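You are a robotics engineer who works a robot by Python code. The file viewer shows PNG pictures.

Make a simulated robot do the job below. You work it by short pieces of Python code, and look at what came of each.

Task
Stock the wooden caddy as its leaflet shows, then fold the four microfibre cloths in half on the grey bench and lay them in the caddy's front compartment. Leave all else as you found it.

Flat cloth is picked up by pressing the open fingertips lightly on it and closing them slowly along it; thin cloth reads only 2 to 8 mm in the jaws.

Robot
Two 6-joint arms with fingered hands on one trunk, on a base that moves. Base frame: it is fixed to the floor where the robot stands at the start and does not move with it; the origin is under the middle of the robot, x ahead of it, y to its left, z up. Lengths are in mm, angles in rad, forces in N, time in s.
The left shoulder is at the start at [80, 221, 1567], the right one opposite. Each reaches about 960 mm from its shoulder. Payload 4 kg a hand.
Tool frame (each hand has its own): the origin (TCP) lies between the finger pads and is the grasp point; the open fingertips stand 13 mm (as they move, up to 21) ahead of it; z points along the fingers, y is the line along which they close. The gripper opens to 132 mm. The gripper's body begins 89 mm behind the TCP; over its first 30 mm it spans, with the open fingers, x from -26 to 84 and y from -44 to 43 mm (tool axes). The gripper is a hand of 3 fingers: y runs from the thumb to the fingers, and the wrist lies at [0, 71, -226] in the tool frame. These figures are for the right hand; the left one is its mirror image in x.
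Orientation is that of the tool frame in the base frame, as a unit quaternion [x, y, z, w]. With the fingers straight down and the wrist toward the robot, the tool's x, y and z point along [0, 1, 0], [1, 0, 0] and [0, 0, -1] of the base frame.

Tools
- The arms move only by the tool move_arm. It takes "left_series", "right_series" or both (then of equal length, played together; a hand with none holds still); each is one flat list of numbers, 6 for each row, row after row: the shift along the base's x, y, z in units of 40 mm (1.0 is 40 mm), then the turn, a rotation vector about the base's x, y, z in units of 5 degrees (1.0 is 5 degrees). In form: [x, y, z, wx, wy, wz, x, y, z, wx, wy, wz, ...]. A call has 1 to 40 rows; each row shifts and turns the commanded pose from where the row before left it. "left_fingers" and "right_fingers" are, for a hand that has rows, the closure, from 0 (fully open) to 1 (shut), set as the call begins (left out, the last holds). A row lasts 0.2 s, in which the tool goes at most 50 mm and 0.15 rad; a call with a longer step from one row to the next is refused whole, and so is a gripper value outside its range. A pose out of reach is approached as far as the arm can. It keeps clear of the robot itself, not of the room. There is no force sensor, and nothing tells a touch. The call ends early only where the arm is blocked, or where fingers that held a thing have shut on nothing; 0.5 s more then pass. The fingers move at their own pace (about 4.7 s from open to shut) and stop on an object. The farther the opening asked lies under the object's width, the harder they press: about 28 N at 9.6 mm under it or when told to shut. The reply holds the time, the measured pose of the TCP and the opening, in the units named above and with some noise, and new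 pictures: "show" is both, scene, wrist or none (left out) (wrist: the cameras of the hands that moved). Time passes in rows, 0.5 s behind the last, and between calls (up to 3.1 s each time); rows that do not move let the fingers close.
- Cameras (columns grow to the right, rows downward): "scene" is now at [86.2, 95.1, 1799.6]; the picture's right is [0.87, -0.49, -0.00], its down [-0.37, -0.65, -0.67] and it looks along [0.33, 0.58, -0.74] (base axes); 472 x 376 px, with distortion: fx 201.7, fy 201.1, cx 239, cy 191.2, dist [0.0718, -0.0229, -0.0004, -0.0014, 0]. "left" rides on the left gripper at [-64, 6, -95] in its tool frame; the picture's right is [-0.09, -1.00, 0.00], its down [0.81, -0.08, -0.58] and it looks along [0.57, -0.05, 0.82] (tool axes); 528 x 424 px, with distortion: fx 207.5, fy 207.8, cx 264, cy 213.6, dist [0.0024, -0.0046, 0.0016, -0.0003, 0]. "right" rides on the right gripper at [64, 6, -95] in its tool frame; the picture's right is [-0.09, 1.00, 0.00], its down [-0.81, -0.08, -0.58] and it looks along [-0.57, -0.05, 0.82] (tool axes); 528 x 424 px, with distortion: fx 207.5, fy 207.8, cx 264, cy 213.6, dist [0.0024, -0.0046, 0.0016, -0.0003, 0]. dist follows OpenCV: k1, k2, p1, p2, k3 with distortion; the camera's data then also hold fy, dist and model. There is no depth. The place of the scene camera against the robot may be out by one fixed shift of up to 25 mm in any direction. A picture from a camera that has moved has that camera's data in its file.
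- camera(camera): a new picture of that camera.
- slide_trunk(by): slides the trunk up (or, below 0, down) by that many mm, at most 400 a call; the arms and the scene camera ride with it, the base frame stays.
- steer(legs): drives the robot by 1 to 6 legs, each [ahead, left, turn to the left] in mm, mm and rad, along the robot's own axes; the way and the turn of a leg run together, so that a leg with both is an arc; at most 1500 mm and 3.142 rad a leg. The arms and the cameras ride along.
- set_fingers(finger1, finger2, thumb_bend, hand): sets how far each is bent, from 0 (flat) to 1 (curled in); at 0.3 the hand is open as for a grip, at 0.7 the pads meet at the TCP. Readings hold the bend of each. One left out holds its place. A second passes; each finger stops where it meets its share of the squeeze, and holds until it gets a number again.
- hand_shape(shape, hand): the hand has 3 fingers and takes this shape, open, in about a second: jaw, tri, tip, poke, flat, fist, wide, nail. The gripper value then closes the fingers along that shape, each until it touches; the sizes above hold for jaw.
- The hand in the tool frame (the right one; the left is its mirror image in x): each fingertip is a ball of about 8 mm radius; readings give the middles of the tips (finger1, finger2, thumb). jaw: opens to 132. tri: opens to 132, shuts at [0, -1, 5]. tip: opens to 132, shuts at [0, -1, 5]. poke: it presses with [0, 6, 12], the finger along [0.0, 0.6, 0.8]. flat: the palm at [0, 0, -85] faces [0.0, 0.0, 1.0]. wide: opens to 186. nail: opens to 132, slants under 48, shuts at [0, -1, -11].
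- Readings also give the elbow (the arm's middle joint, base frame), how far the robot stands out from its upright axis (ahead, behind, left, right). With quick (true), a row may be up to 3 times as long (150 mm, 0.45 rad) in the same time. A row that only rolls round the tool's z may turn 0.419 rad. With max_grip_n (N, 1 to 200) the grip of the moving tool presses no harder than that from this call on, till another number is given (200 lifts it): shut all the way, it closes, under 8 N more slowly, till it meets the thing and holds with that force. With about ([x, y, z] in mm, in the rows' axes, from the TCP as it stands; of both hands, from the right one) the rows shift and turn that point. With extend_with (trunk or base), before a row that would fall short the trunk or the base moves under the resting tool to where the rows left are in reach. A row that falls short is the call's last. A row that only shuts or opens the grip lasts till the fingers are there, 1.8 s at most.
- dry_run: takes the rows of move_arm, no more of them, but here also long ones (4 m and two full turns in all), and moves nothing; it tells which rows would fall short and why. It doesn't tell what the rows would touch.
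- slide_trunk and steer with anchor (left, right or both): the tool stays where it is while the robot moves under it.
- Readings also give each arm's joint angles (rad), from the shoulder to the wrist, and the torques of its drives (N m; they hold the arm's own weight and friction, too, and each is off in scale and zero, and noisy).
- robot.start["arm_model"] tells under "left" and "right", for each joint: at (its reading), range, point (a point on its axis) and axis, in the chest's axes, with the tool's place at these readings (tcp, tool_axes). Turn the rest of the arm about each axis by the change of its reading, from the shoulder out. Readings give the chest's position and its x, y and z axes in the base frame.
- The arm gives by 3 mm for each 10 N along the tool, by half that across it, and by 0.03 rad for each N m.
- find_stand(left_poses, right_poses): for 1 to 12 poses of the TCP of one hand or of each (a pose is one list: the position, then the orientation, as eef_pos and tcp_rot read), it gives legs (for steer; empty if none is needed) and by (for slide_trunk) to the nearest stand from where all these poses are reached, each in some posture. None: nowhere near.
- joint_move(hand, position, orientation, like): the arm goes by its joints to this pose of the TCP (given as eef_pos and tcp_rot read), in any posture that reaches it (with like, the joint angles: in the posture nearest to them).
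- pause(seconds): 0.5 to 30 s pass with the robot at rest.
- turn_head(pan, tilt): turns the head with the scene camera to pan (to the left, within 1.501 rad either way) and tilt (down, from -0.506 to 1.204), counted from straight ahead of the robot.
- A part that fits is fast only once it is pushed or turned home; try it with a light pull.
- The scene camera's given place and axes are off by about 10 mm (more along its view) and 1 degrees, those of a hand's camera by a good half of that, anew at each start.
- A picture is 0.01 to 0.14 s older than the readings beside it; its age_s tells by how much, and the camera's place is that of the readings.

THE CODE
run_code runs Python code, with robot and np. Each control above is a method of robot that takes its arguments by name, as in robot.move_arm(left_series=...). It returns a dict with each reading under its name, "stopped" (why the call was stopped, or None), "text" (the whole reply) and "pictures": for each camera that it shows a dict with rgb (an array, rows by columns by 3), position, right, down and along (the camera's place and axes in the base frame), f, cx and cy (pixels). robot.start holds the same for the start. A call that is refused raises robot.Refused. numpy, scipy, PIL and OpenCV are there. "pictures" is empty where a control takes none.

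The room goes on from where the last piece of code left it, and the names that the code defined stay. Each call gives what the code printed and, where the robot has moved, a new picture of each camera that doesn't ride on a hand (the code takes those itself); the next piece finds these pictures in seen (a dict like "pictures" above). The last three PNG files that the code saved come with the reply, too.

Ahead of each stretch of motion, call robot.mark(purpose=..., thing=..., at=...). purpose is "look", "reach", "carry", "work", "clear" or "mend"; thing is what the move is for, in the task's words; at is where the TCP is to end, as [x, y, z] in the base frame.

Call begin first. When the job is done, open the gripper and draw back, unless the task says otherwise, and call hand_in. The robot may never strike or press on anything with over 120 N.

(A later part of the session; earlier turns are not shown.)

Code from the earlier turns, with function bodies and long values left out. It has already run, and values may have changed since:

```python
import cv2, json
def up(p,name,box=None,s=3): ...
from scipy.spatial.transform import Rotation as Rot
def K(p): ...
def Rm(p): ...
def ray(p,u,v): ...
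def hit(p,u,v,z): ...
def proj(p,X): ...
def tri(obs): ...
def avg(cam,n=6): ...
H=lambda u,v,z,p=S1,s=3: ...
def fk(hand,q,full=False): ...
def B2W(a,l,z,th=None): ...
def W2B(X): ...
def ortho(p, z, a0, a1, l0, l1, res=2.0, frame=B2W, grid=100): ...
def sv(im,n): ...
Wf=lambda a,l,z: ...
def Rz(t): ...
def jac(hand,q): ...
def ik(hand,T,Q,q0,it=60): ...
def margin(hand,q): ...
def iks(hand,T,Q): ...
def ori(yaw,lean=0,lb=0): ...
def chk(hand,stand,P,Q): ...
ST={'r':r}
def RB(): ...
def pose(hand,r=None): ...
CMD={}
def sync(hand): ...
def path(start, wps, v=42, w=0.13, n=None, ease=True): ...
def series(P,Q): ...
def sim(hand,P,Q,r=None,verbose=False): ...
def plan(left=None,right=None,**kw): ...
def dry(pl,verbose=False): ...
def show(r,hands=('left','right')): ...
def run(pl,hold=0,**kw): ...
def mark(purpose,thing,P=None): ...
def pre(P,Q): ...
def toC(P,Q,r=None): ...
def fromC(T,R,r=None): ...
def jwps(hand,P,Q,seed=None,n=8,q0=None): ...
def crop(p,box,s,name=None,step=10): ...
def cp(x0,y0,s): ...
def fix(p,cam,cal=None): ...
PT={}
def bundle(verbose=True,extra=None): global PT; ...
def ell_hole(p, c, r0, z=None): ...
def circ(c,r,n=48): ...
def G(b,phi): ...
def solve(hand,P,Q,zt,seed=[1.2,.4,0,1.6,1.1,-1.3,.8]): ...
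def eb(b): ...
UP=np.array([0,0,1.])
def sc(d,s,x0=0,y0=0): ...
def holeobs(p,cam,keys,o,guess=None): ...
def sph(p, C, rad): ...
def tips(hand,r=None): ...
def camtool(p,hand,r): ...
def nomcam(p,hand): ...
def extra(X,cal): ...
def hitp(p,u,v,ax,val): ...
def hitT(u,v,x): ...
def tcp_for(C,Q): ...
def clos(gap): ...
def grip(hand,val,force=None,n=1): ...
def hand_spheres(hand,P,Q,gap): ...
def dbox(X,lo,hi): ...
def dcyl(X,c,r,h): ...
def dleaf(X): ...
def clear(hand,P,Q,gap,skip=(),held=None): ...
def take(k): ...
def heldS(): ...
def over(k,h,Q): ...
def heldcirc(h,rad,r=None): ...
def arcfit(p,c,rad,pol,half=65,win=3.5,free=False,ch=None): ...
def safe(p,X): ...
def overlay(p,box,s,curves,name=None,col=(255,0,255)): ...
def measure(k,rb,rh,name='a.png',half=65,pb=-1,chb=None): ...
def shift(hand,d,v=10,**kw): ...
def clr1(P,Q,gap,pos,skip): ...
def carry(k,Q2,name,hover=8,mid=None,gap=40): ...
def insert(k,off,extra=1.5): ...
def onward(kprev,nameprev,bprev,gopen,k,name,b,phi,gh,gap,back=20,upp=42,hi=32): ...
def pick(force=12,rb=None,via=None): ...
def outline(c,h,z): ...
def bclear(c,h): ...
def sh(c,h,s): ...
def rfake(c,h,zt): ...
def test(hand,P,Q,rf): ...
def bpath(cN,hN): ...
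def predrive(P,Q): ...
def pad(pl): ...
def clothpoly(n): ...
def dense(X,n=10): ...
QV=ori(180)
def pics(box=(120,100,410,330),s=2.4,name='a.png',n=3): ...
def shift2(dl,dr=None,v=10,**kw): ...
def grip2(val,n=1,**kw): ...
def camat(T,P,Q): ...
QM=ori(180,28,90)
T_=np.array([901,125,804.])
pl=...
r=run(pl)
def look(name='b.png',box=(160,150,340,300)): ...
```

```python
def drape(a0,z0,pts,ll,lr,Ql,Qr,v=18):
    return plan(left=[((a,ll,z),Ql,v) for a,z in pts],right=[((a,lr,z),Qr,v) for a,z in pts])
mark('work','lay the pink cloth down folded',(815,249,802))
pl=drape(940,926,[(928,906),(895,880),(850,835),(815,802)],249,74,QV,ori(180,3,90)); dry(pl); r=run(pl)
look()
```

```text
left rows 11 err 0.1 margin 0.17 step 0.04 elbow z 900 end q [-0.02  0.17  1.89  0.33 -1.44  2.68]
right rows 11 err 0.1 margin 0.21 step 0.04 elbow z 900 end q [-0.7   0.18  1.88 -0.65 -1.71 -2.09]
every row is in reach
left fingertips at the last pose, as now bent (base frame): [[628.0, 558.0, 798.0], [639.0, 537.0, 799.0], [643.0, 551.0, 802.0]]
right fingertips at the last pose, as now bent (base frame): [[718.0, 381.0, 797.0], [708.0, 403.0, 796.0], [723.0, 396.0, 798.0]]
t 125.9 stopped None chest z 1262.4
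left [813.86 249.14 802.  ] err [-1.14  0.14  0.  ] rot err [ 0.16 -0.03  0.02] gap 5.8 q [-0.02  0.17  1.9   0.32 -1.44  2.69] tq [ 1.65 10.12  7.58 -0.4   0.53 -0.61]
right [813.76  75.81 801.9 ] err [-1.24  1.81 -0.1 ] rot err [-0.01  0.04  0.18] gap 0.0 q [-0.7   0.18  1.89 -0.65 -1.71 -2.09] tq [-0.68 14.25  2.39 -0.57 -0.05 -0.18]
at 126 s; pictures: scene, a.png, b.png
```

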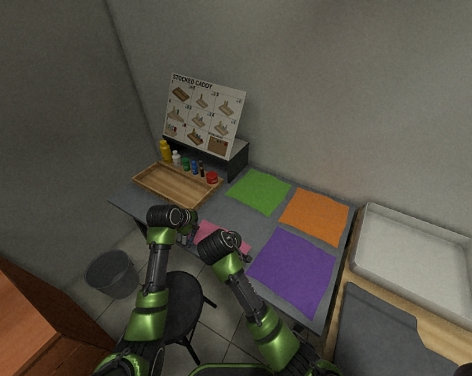

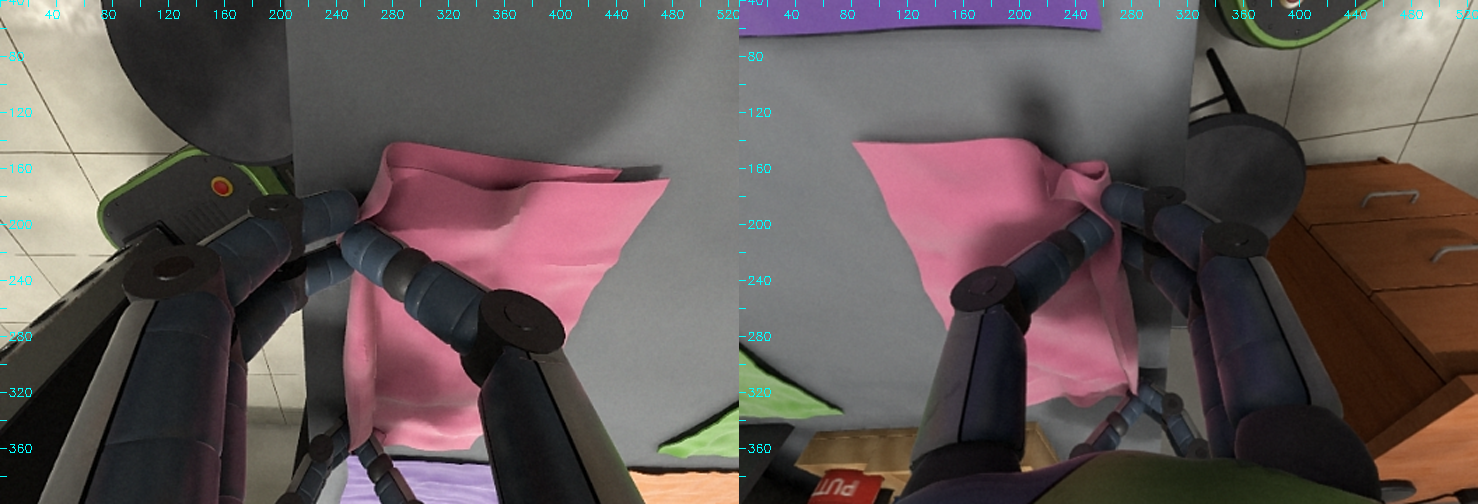

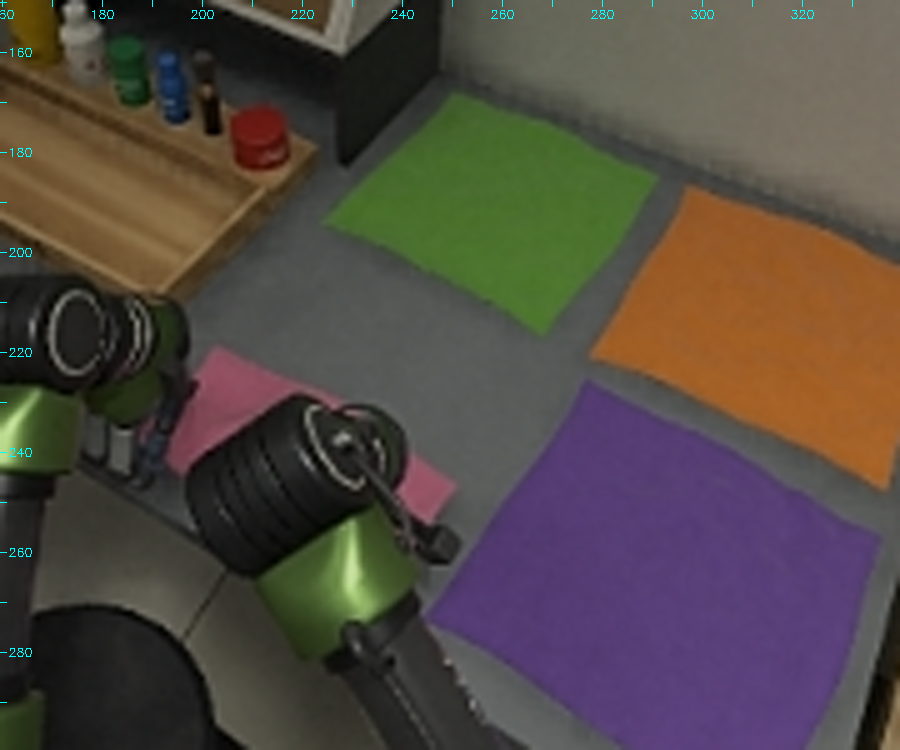

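```python
def both(lw,rw,**kw):
    pl=plan(left=lw,right=rw,**kw)
    for h in pl:
        res,_=sim(h,*pl[h]); assert res[:,0].max()<1.5
    return pl
def tilt(Q,deg):
    # thumb lower by deg
    for s in (1,-1):
        R=Q@Rot.from_rotvec([s*np.radians(abs(deg)),0,0]).as_matrix()
        if (R[2,1]-Q[2,1])*np.sign(deg+1e-9)>=0: return R
QLp=ori(160);QRp=ori(182)
PLp=np.array([936.5,-35,0]);PRp=np.array([923.5,-220,0])
pl=both([((815,249,835),QV,14),((860,150,872),ori(172)),(PLp+[0,0,850],QLp)],[((815,74,835),QV,14),((858,-35,872),ori(181)),(PRp+[0,0,850],QRp)])
mark('clear','pink cloth',(815,249,835)); r=grip2(clos(24))
mark('reach','purple cloth',(*PLp[:2],795))
r=run(pl,left_fingers=clos(80),right_fingers=clos(80))
look(box=(160,160,360,330))
```

```text
left rows 12 err 0.1 margin 0.07 step 0.10 elbow z 900 end q [-0.64  0.4   1.71  0.16 -1.43  2.93]
right rows 12 err 0.1 margin 0.16 step 0.13 elbow z 885 end q [ 0.1  -0.13  2.4  -0.26 -1.61 -2.83]
t 127.0 stopped None chest z 1262.4
left [814.11 249.46 802.1 ] err [-0.89  0.46  0.1 ] rot err [0.1  0.06 0.02] gap 25.0 q [-0.02  0.17  1.9   0.32 -1.44  2.69] tq [ 0.03 10.61  7.37  0.28  0.34 -0.3 ]
right [813.93  75.19 802.2 ] err [-1.07  1.19  0.2 ] rot err [-0.01  0.04  0.12] gap 24.6 q [-0.7   0.18  1.89 -0.64 -1.71 -2.09] tq [-0.72 17.21  2.67 -0.28  0.26  0.08]
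[[-11.7, 19.9, 4.5], [11.9, 20.6, 5.2], [0.1, -21.2, 3.9]] [[11.9, 20.1, 4.7], [-11.9, 20.5, 5.6], [0.5, -22.2, 4.4]]
t 130.9 stopped None chest z 1262.4
left [935.89 -34.3  849.7 ] err [-0.61  0.7  -0.3 ] rot err [ 0.12  0.3  -0.17] gap 80.2 q [-0.64  0.4   1.72  0.16 -1.44  2.93] tq [ 0.07 13.96  7.2   0.15  0.41 -0.35]
right [ 923.08 -219.33  849.9 ] err [-0.42  0.67 -0.1 ] rot err [-0.06  0.09  0.08] gap 81.3 q [ 0.1  -0.14  2.41 -0.26 -1.61 -2.84] tq [-1.47  7.71  3.38 -0.09  0.43 -0.07]
at 131 s; pictures: scene, a.png, b.png
```

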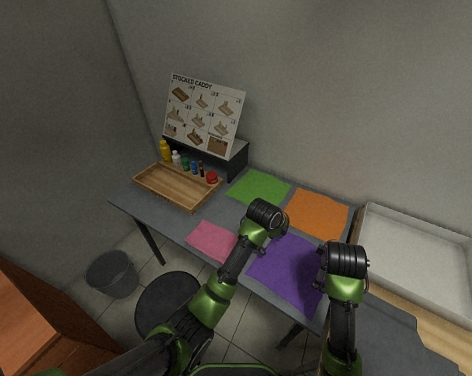

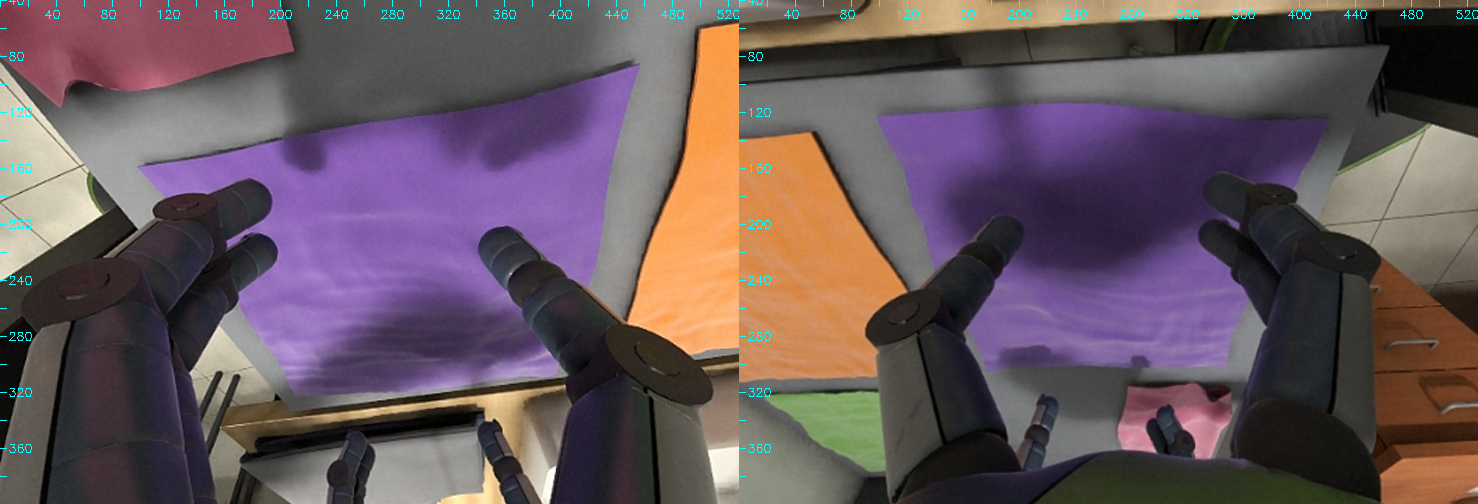

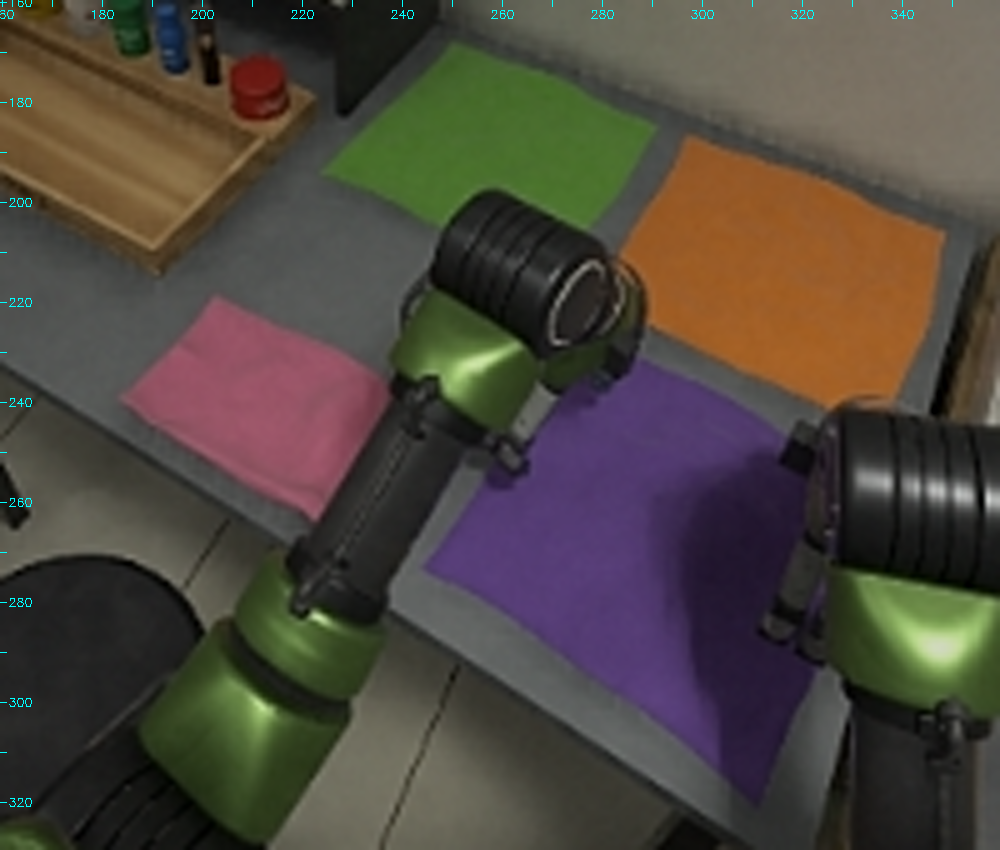

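```python
def orthos(box,res=.6,z=785,name='a.png',cams=('L','R','S'),marks=()):
    ims=[]
    for c in cams:
        im=ortho(fix(ST[c],{'L':'left','R':'right','S':'scene'}[c]),z,*box,res,grid=50)
        for m in marks: cv2.circle(im,(int((box[3]-m[1])/res),int((box[1]-m[0])/res)),int(8/res),(255,255,255),1)
        ims.append(im)
    sv(np.vstack(ims) if ims[0].shape[1]>1.3*ims[0].shape[0] else np.hstack(ims),name)
orthos((770,1090,-290,320),.75,marks=[*tips('left'),*tips('right')])
```

```text
at 131 s; pictures: a.png
```

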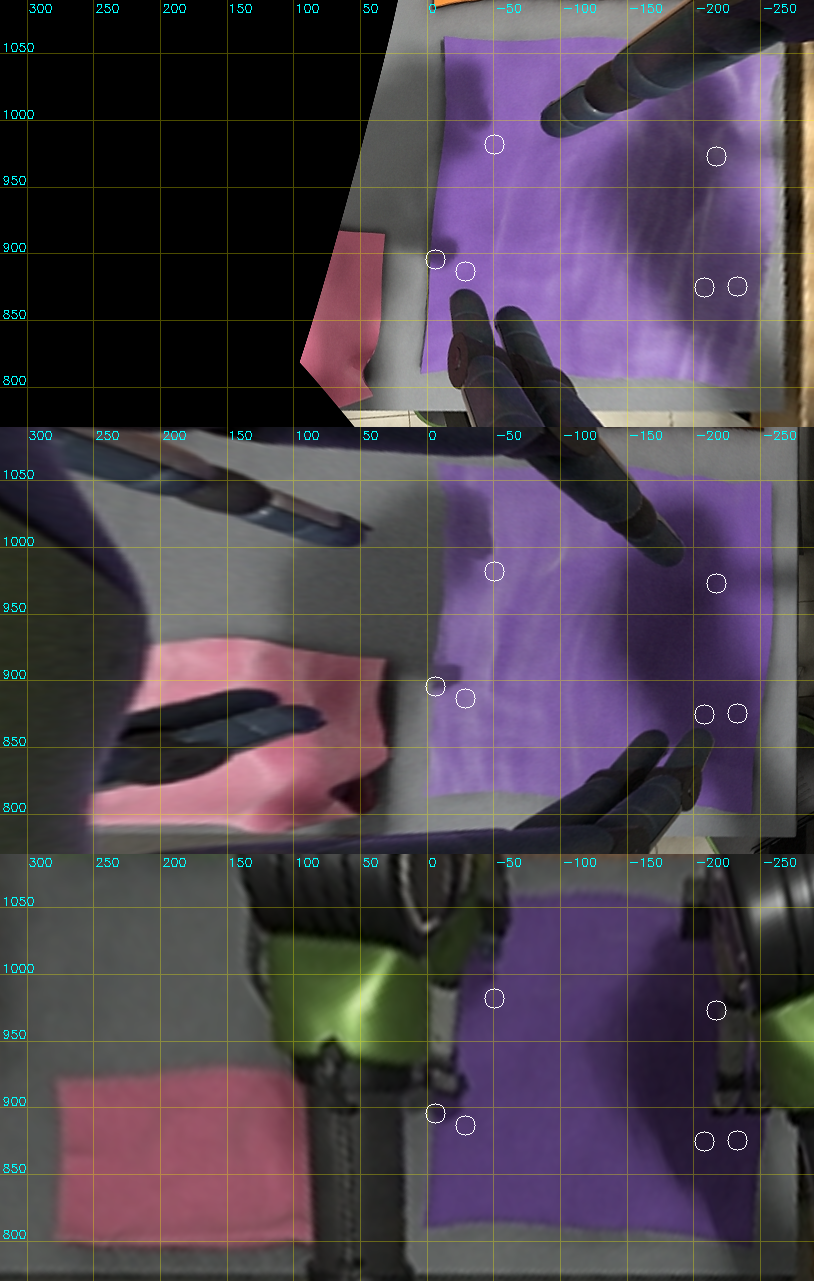

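```python
QLp=ori(162); PLp=np.array([936.5,-44,0]);PRp=np.array([924,-219,0])
def touch(PL,QL,PR,QR,gap,z=792,t=.7,via=([],[])):
    PL=np.array([*PL[:2],0.]);PR=np.array([*PR[:2],0.])
    pl=both(via[0]+[(PL+(z+14)*UP,tilt(QL,t),25),(PL+z*UP,tilt(QL,t),6)],via[1]+[(PR+(z+14)*UP,tilt(QR,t),25),(PR+z*UP,tilt(QR,t),6)])
    return run(pl,left_fingers=clos(gap),right_fingers=clos(gap),max_grip_n=200)
def gather(QL,QR,gap,t,n,dl=(0,0,0),dr=(0,0,0),hold=0):
    pl=plan(left=[(CMD['left'][0]+dl,tilt(QL,t))],right=[(CMD['right'][0]+dr,tilt(QR,t))],n=n,ease=False)
    r=run(pl,hold=hold,left_fingers=clos(gap),right_fingers=clos(gap)); print(r['left_fingertips'],r['right_fingertips']); return r
r=touch(PLp,QLp,PRp,QRp,72); print(tips('left'),tips('right'))
mark('work','fold the purple cloth',(*PLp[:2],792))
r=gather(QLp,QRp,34,1.6,6)
pics(box=(0,60,528,360),s=1.4)
```

```text
left rows 6 err 0.2 margin 0.04 step 0.06 elbow z 924 end q [-0.66  0.35  1.6   0.13 -1.28  2.96]
right rows 6 err 0.1 margin 0.17 step 0.07 elbow z 885 end q [ 0.09 -0.21  2.28 -0.26 -1.43 -2.78]
t 132.4 stopped None chest z 1262.7
left [936.04 -43.74 794.7 ] err [-0.46  0.26  2.7 ] rot err [ 0.27 -0.07 -0.06] gap 72.2 q [-0.67  0.35  1.61  0.12 -1.29  2.96] tq [ 0.18 11.4   5.42  0.05  0.02 -0.36]
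right [ 922.68 -217.73  794.4 ] err [-1.32  1.27  2.4 ] rot err [0.18 0.1  0.08] gap 71.8 q [ 0.1  -0.21  2.29 -0.25 -1.44 -2.79] tq [-0.83  4.82  1.52 -0.03 -0.02 -0.13]
[[898.32 -18.58 789.4 ]
 [890.41 -40.93 790.1 ]
 [978.21 -57.47 789.94]] [[ 879.29 -231.71  789.67]
 [ 878.72 -207.22  790.94]
 [ 967.49 -215.89  790.28]]
clock: 134.6
left_eef_pos: [875.6, 333.8, 795.4]
left_tcp_rot: [0.74, -0.673, -0.009, 0.006]
left_finger_gap: 34.7
left_shape: jaw
left_bend: [0.58, 0.59, 0.6]
left_fingertips: [[-11.7, 27.7, 6.1], [11.8, 26.0, 5.3], [-0.3, -26.5, 2.9]]
left_joint angles: [-0.668, 0.361, 0.0, 1.609, 0.117, -1.302, 2.962]
left_joint torques: [-0.01, 13.01, -0.59, 6.71, 0.13, 0.52, -0.34]
left_elbow: [492.0, 235.0, 925.0]
right_eef_pos: [933.3, 167.9, 793.6]
right_tcp_rot: [0.846, -0.533, -0.007, 0.014]
right_finger_gap: 14.9
right_shape: jaw
right_bend: [0.67, 0.68, 0.67]
right_fingertips: [[11.6, 13.3, 3.8], [-11.8, 12.4, 4.5], [-0.3, -11.2, 2.0]]
right_joint angles: [0.101, -0.199, 0.0, 2.281, -0.248, -1.457, -2.794]
right_joint torques: [-0.52, 7.02, -0.32, 2.13, -0.1, 0.37, -0.14]
right_elbow: [665.0, -97.0, 887.0]
left joints allow a turn about the tool's z of: [1.571, 0.0]
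right joints allow a turn about the tool's z of: [1.047, -0.175]
trunk travel left (down, up): [-515.0, 325.0]
robot x, y, heading: [464.4, -7.5, 0.944]
stands out: [590.0, 290.0, 320.0, 360.0]
chest position: [464.5, -4.6, 1262.4]
chest axes: [[0.5832, 0.8123, -0.001], [-0.8124, 0.5832, 0.0004], [0.0009, 0.0006, 1.0]]
head pan, tilt: [-0.002, 0.801]
stopped in row 6 (left hand): the held thing left the tool; the commanded pose is now the measured one
t 134.6 stopped stopped in row 6 (left hand): the held thing left the tool; the commanded pose is now the measured one chest z 1262.4
left [936.09 -42.89 795.4 ] err [-0.41  1.11  3.4 ] rot err [ 0.16 -0.47 -0.07] gap 34.7 q [-0.67  0.36  1.61  0.12 -1.3   2.96] tq [-0.01 13.01  6.71  0.13  0.52 -0.34]
right [ 922.88 -218.04  793.6 ] err [-1.12  0.96  1.6 ] rot err [-0.18  0.18  0.09] gap 14.9 q [ 0.1  -0.2   2.28 -0.25 -1.46 -2.79] tq [-0.52  7.02  2.13 -0.1   0.37 -0.14]
[[-11.7, 27.7, 6.1], [11.8, 26.0, 5.3], [-0.3, -26.5, 2.9]] [[11.6, 13.3, 3.8], [-11.8, 12.4, 4.5], [-0.3, -11.2, 2.0]]
at 135 s; pictures: scene, a.png
```

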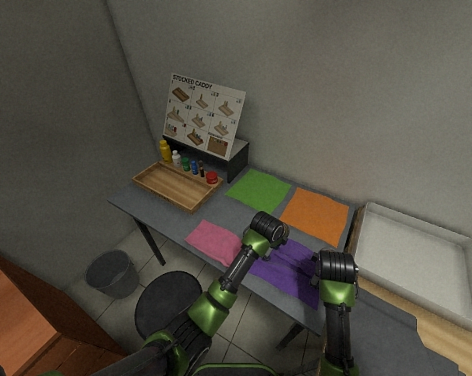

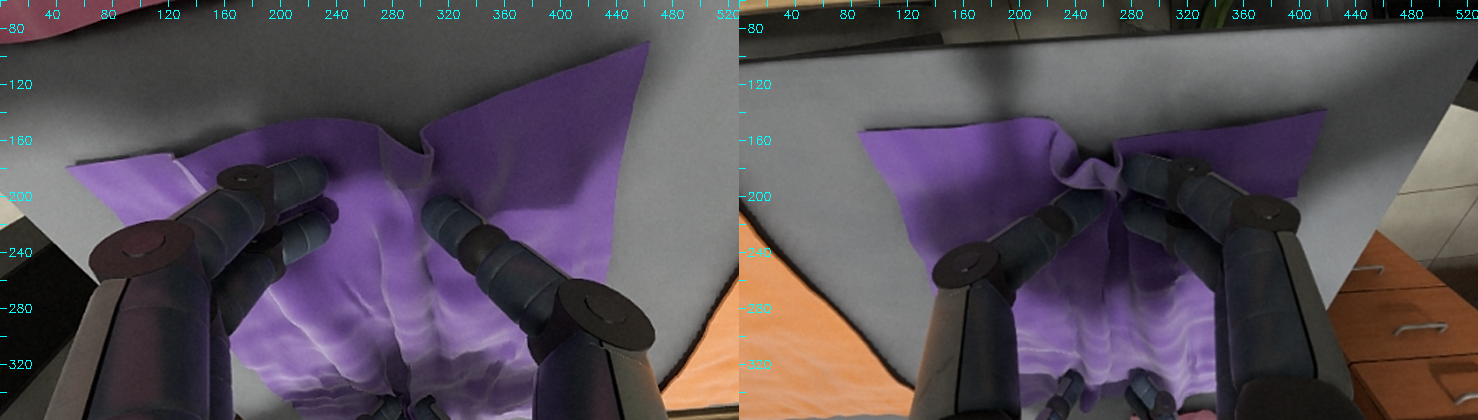

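```python
La=fix(ST['L'],'left');Ra=fix(ST['R'],'right')
for n,p,uv in(('vFL',La,(47,178)),('vBL',La,(463,89)),('vBR',Ra,(85,153)),('vFR',Ra,(420,138))): print(n,W2B(hit(p,*uv,784.5))-PT[n])
print(tips('left'),tips('right'))
sv(np.hstack([crop(ST['L'],(150,120,370,280),3.3),crop(ST['R'],(150,120,370,280),3.3)]),'a.png')
```

```text
vFL [ 9.61 -5.59 -0.18]
vBL [-37.06   4.15  -0.82]
vBR [-28.34   6.33  -0.17]
vFR [37.11 -4.91  0.01]
[[913.27 -23.11 789.94]
 [907.62 -45.99 790.58]
 [961.32 -50.78 791.95]] [[ 909.9  -230.13  790.25]
 [ 909.92 -206.71  789.45]
 [ 933.99 -217.34  791.25]]
at 135 s; pictures: a.png
```

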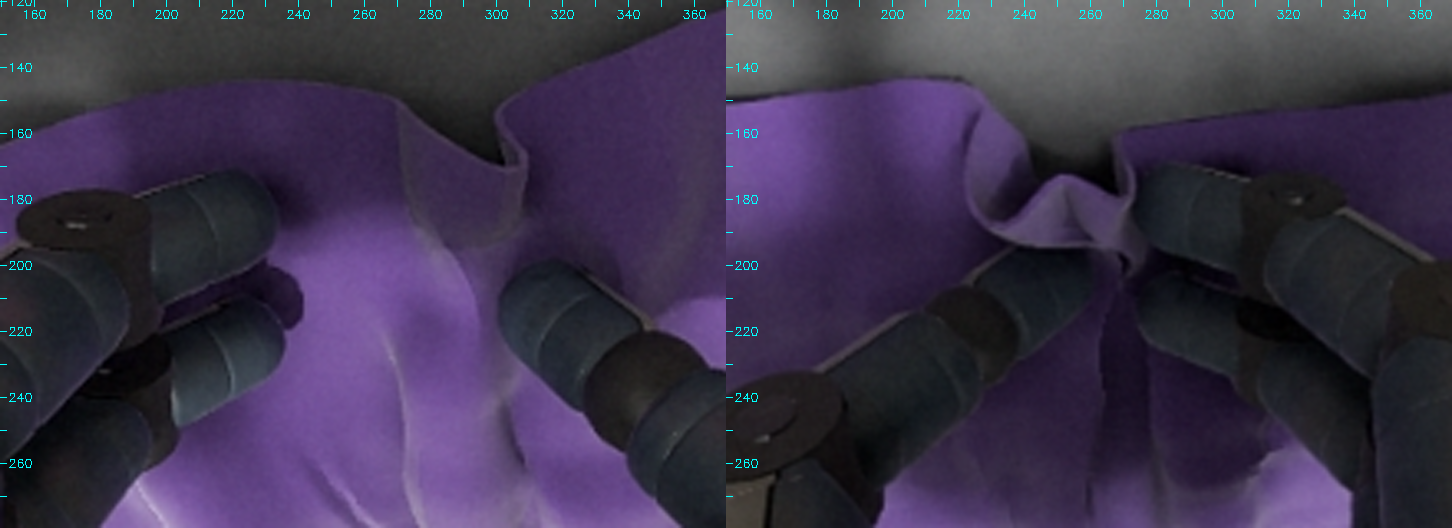

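```python
sync('left');sync('right')
P0,Q0=CMD['left']
mark('mend','purple cloth: even out the left pinch',P0+[-8,0,-3])
pl=plan(left=[(P0+[-2,0,3],tilt(QLp,1),5),(P0+[-8,1,2],tilt(QLp,1),6),(P0+[-8,1,-2.8],tilt(QLp,1),5)],ease=False); r=run(pl)
mark('work','fold the purple cloth',P0+[-8,0,-3])
r=gather(QLp,QRp,0,3,5,dr=(0,0,-1),hold=2)
pics(box=(0,60,528,360),s=1.4)
sv(np.hstack([crop(ST['L'],(150,120,370,280),3.3),crop(ST['R'],(150,120,370,280),3.3)]),'b.png')
```

```text
t 135.9 stopped None chest z 1262.5
left [930.13 -42.8  795.  ] err [ 2.04 -0.92  2.4 ] rot err [-0.19 -0.65 -0.06] gap 36.5 q [-0.67  0.34  1.64  0.12 -1.29  2.96] tq [ 0.34  7.66  4.71  0.   -1.05 -0.35]
t 138.3 stopped None chest z 1262.3
left [928.97 -42.19 792.1 ] err [ 0.89 -0.31 -0.5 ] rot err [-0.15 -0.11 -0.14] gap 12.0 q [-0.67  0.36  1.61  0.12 -1.33  2.96] tq [ 0.03 12.64  6.42 -0.15 -0.12 -0.35]
right [ 923.11 -217.49  793.6 ] err [0.24 0.55 1.  ] rot err [ 0.02 -0.01  0.18] gap 6.7 q [ 0.11 -0.19  2.28 -0.23 -1.48 -2.8 ] tq [-0.79  4.6   2.01 -0.41  0.28 -0.21]
[[-12.3, 1.0, -0.5], [11.5, -3.0, 1.7], [0.2, -10.8, -1.2]] [[12.3, 8.7, 4.2], [-12.0, 5.1, 2.0], [0.2, -2.5, -1.5]]
at 138 s; pictures: scene, a.png, b.png
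```

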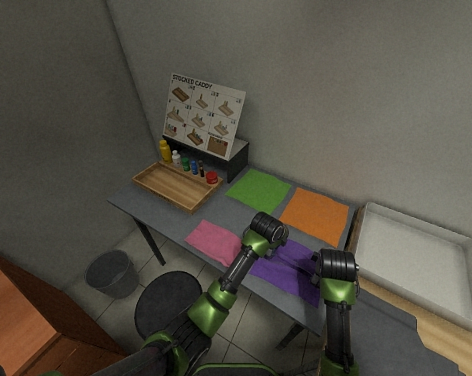

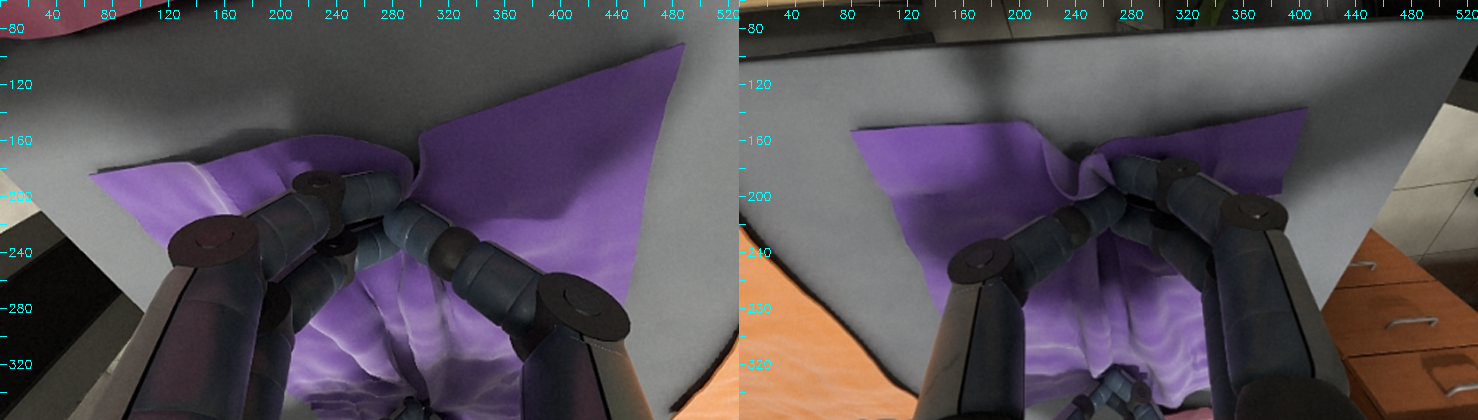

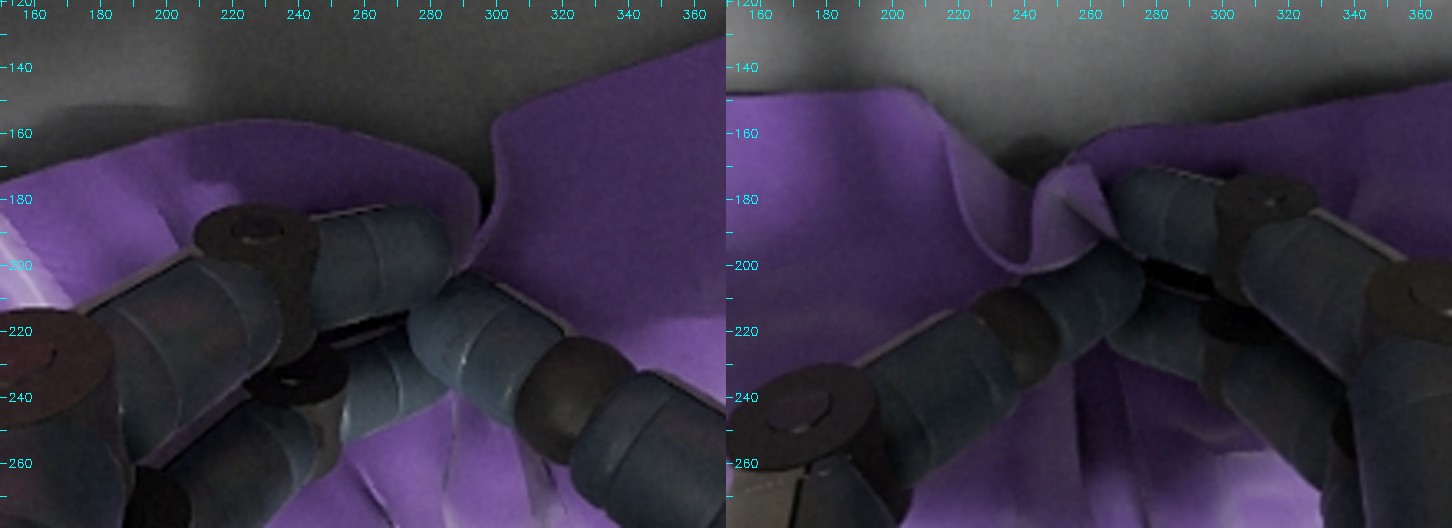

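```python
r=shift2([2,-1,40],[2,1,40],v=8); print(r['left_fingertips'],r['right_fingertips'])
pics(box=(0,60,528,380),s=1.4)
sv(np.hstack([crop(ST['L'],(170,130,370,380),3.3),crop(ST['R'],(170,130,370,380),3.3)]),'b.png')
```

```text
t 140.3 stopped None chest z 1262.4
left [930.61 -43.45 831.7 ] err [ 0.52 -0.56 -0.9 ] rot err [ 0.06 -0.02 -0.14] gap 5.9 q [-0.67  0.4   1.67  0.11 -1.43  2.98] tq [-0.32 14.63  7.16  0.01  0.25 -0.29]
right [ 924.67 -217.18  832.3 ] err [-0.21 -0.14 -0.3 ] rot err [-0.08 -0.07  0.18] gap 5.8 q [ 0.11 -0.13  2.35 -0.24 -1.61 -2.83] tq [-1.27  7.71  3.05 -0.1   0.3   0.04]
[[-11.7, 0.1, 0.8], [12.7, -7.4, 1.5], [0.6, -9.3, -0.5]] [[12.3, 8.7, 4.2], [-11.8, 3.1, 0.8], [0.7, -2.1, -0.5]]
at 140 s; pictures: scene, a.png, b.png
```

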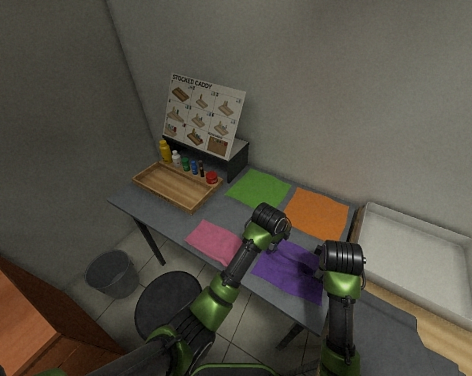

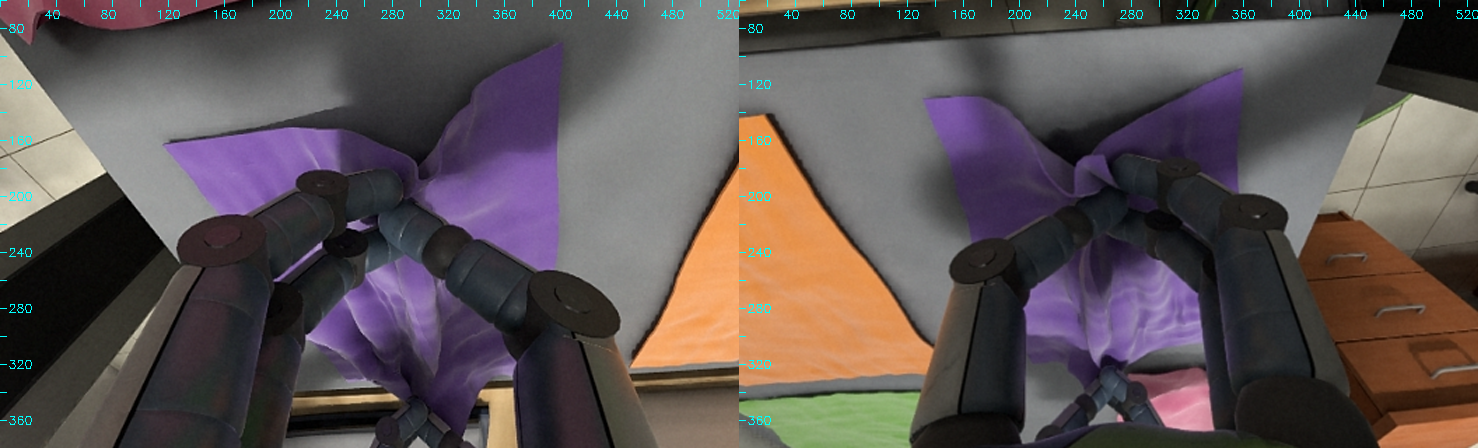

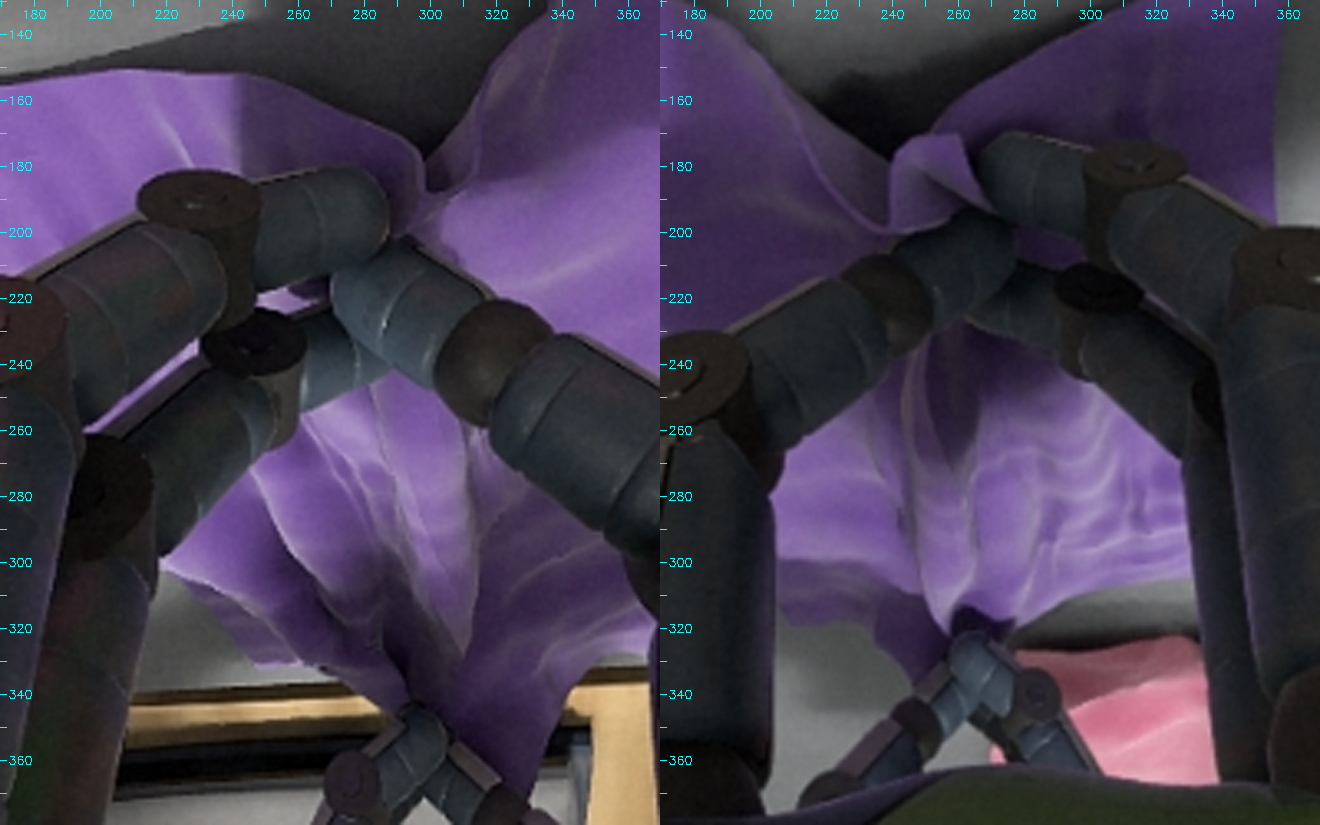

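```python
pl=both([((950,-40,922),ori(158),20)],[((950,-215,922),ori(180),20)]); r=run(pl); print(r['left_fingertips'],r['right_fingertips'])
look(box=(200,170,380,330))
```

```text
left rows 6 err 0.1 margin 0.03 step 0.03 elbow z 932 end q [-0.64  0.53  1.74  0.18 -1.59  2.93]
right rows 6 err 0.1 margin 0.12 step 0.05 elbow z 885 end q [ 0.1   0.09  2.43 -0.29 -1.86 -2.89]
t 141.9 stopped None chest z 1262.4
left [950.56 -40.45 921.4 ] err [ 0.56 -0.45 -0.6 ] rot err [-0.15  0.06 -0.03] gap 5.9 q [-0.65  0.53  1.75  0.18 -1.59  2.93] tq [ 0.14 16.34  6.7   0.17  0.32 -0.36]
right [ 949.86 -214.39  921.6 ] err [-0.14  0.61 -0.4 ] rot err [-0.1  -0.06  0.02] gap 5.8 q [ 0.11  0.08  2.44 -0.28 -1.86 -2.89] tq [-2.16 12.48  1.72 -0.07  0.36 -0.1 ]
[[-11.7, 0.1, 0.8], [12.7, -7.4, 1.5], [0.6, -9.3, -0.5]] [[12.3, 8.7, 4.2], [-11.5, 1.3, 1.1], [-0.1, -1.1, -0.9]]
at 144 s; pictures: scene, a.png, b.png
```

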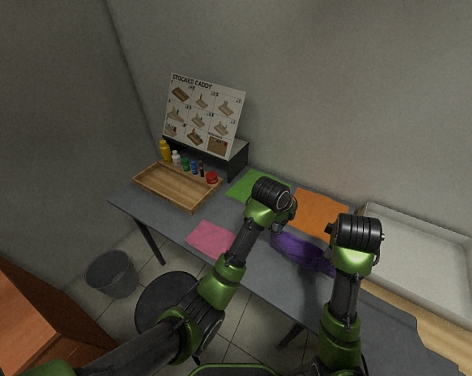

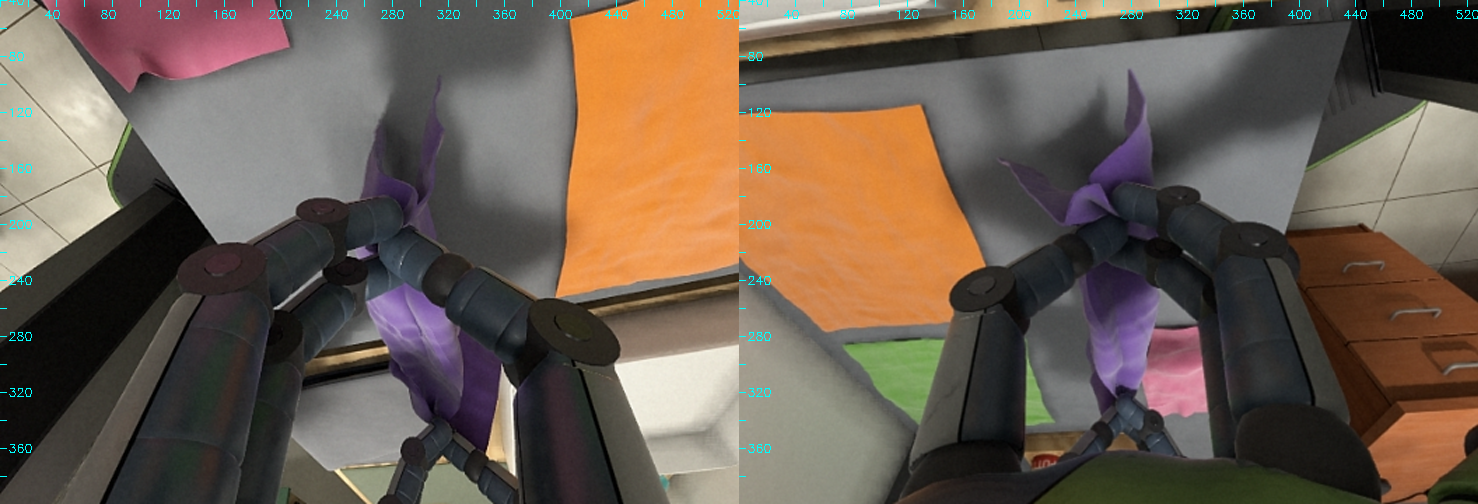

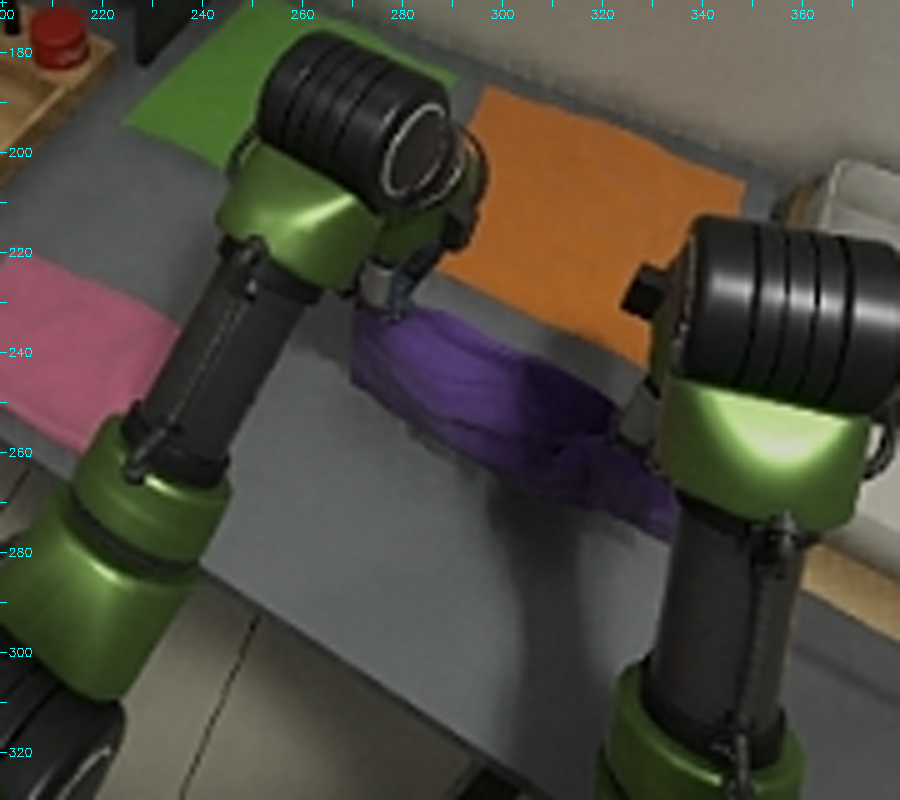

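```python
def drape(pts,ll,lr,Ql,Qr,v=18):
    return both([((a,ll,z),Ql,v) for a,z in pts],[((a,lr,z),Qr,v) for a,z in pts])
mark('work','lay the purple cloth down folded',(824,-40,802))
pl=drape([(940,898),(906,871),(860,832),(824,802)],-40,-215,ori(158),ori(180)); r=run(pl)
look(box=(200,170,380,330))
```

```text
left rows 11 err 0.1 margin 0.08 step 0.05 elbow z 892 end q [-0.67  0.08  2.01  0.16 -1.41  2.92]
right rows 11 err 0.1 margin 0.07 step 0.06 elbow z 885 end q [-0.17 -0.45  2.49 -0.43 -1.48 -2.52]
t 146.2 stopped None chest z 1262.5
left [824.57 -40.32 801.3 ] err [ 0.57 -0.32 -0.7 ] rot err [-0.15  0.06 -0.03] gap 5.9 q [-0.68  0.08  2.01  0.16 -1.41  2.93] tq [ 0.75  7.92  7.55  0.18  0.38 -0.39]
right [ 823.77 -214.76  802.  ] err [-0.23  0.24  0.  ] rot err [-0.1  -0.06  0.02] gap 5.8 q [-0.16 -0.45  2.49 -0.43 -1.47 -2.52] tq [-1.2  -0.72  3.63 -0.1   0.13 -0.13]
at 146 s; pictures: scene, a.png, b.png
```

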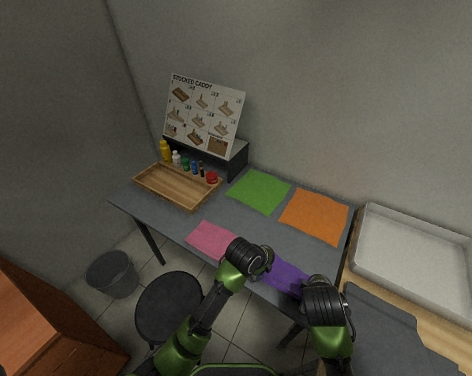

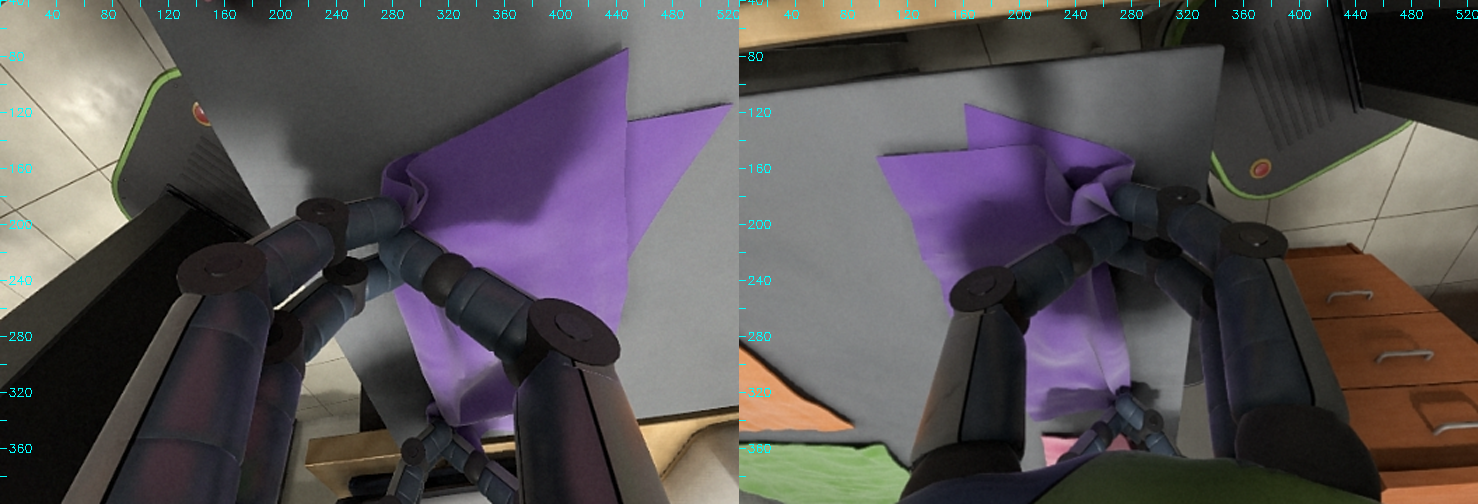

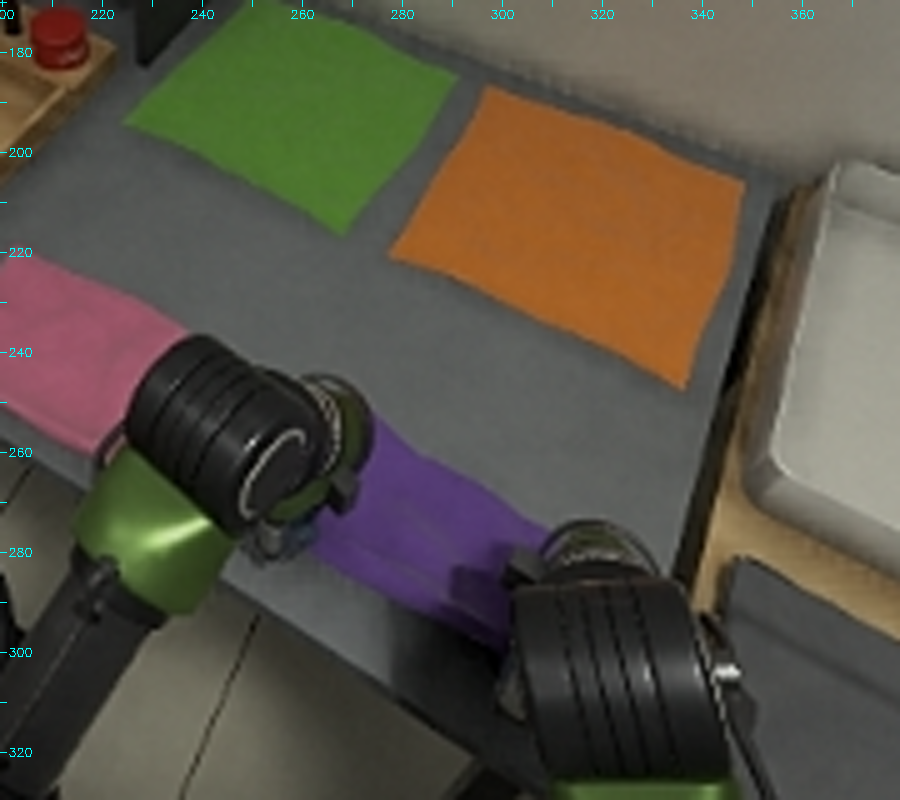

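```python
La=fix(ST['L'],'left');Ra=fix(ST['R'],'right')
def px(X,Y,s=1.4,y0=40,right=False): return ((X-(739 if right else 0)+.5)/s-.5,y0+(Y+.5)/s-.5)
for n,p,uv,z in(('top L',La,px(629,47),787),('bot L',La,px(733,103),784.5),('top R',Ra,px(877,156,right=True),786),('bot R',Ra,px(965,104,right=True),784.5)): print(n,W2B(hit(p,*uv,z)))
print(tips('left'),tips('right'))
orthos((770,990,-290,50),.45,cams=('L','R'))
```

```text
top L [912.43  -3.9  787.  ]
bot L [950.68 -31.26 784.5 ]
top R [ 920.02 -250.17  786.  ]
bot R [ 876.22 -266.    784.5 ]
[[828.86 -29.44 800.47]
 [826.66 -54.87 799.84]
 [832.96 -44.37 801.8 ]] [[ 815.08 -227.07  797.81]
 [ 822.47 -203.26  800.88]
 [ 824.87 -214.66  802.9 ]]
at 146 s; pictures: a.png
```

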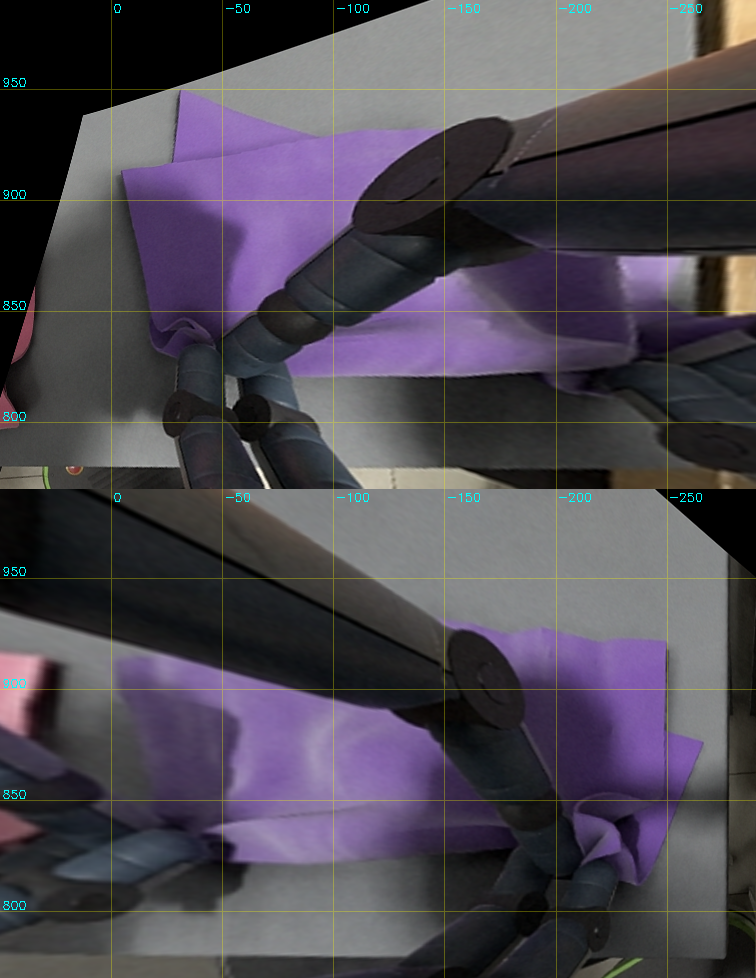

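```python
mark('clear','purple cloth',(880,-35,860)); r=grip2(clos(26))
pl=both([((826,-40,835),ori(158),14),((880,-32,862),ori(158))],[((826,-215,835),ori(180),14),((880,-222,862),ori(180))]); r=run(pl)
look(name='b.png',box=(200,170,380,330)); orthos((770,990,-290,50),.42,name='c.png',cams=('L','R'))
```

```text
t 147.2 stopped None chest z 1262.4
left [824.36 -39.8  801.2 ] err [ 0.36  0.2  -0.8 ] rot err [-0.15  0.06 -0.03] gap 23.8 q [-0.68  0.08  2.01  0.16 -1.41  2.93] tq [-0.07  8.64  7.37  0.12  0.39 -0.33]
right [ 823.41 -214.82  801.7 ] err [-0.59  0.18 -0.3 ] rot err [-0.16  0.03  0.02] gap 25.8 q [-0.16 -0.46  2.49 -0.43 -1.48 -2.52] tq [-0.94  0.78  3.05 -0.23  0.4  -0.01]
[[-12.0, 21.4, 5.1], [11.5, 20.1, 5.3], [-0.1, -22.4, 5.2]] [[12.6, 20.8, 5.2], [-12.1, 21.4, 4.5], [0.4, -23.3, 4.1]]
left rows 5 err 0.0 margin 0.06 step 0.09 elbow z 892 end q [-0.64  0.28  1.93  0.18 -1.53  2.91]
right rows 5 err 0.1 margin 0.01 step 0.11 elbow z 888 end q [ 0.01 -0.21  2.51 -0.33 -1.67 -2.76]
t 149.0 stopped None chest z 1262.4
left [880.06 -32.82 861.7 ] err [ 0.06 -0.82 -0.3 ] rot err [-0.15  0.06 -0.03] gap 24.2 q [-0.65  0.28  1.93  0.18 -1.54  2.92] tq [ 0.59 11.52  6.79  0.21  0.46 -0.35]
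right [ 879.49 -222.52  861.5 ] err [-0.51 -0.52 -0.5 ] rot err [-0.06  0.1   0.02] gap 25.9 q [ 0.02 -0.23  2.52 -0.33 -1.66 -2.76] tq [-1.61  5.89  2.08 -0.25  0.44 -0.1 ]
at 149 s; pictures: scene, a.png, b.png, c.png
```

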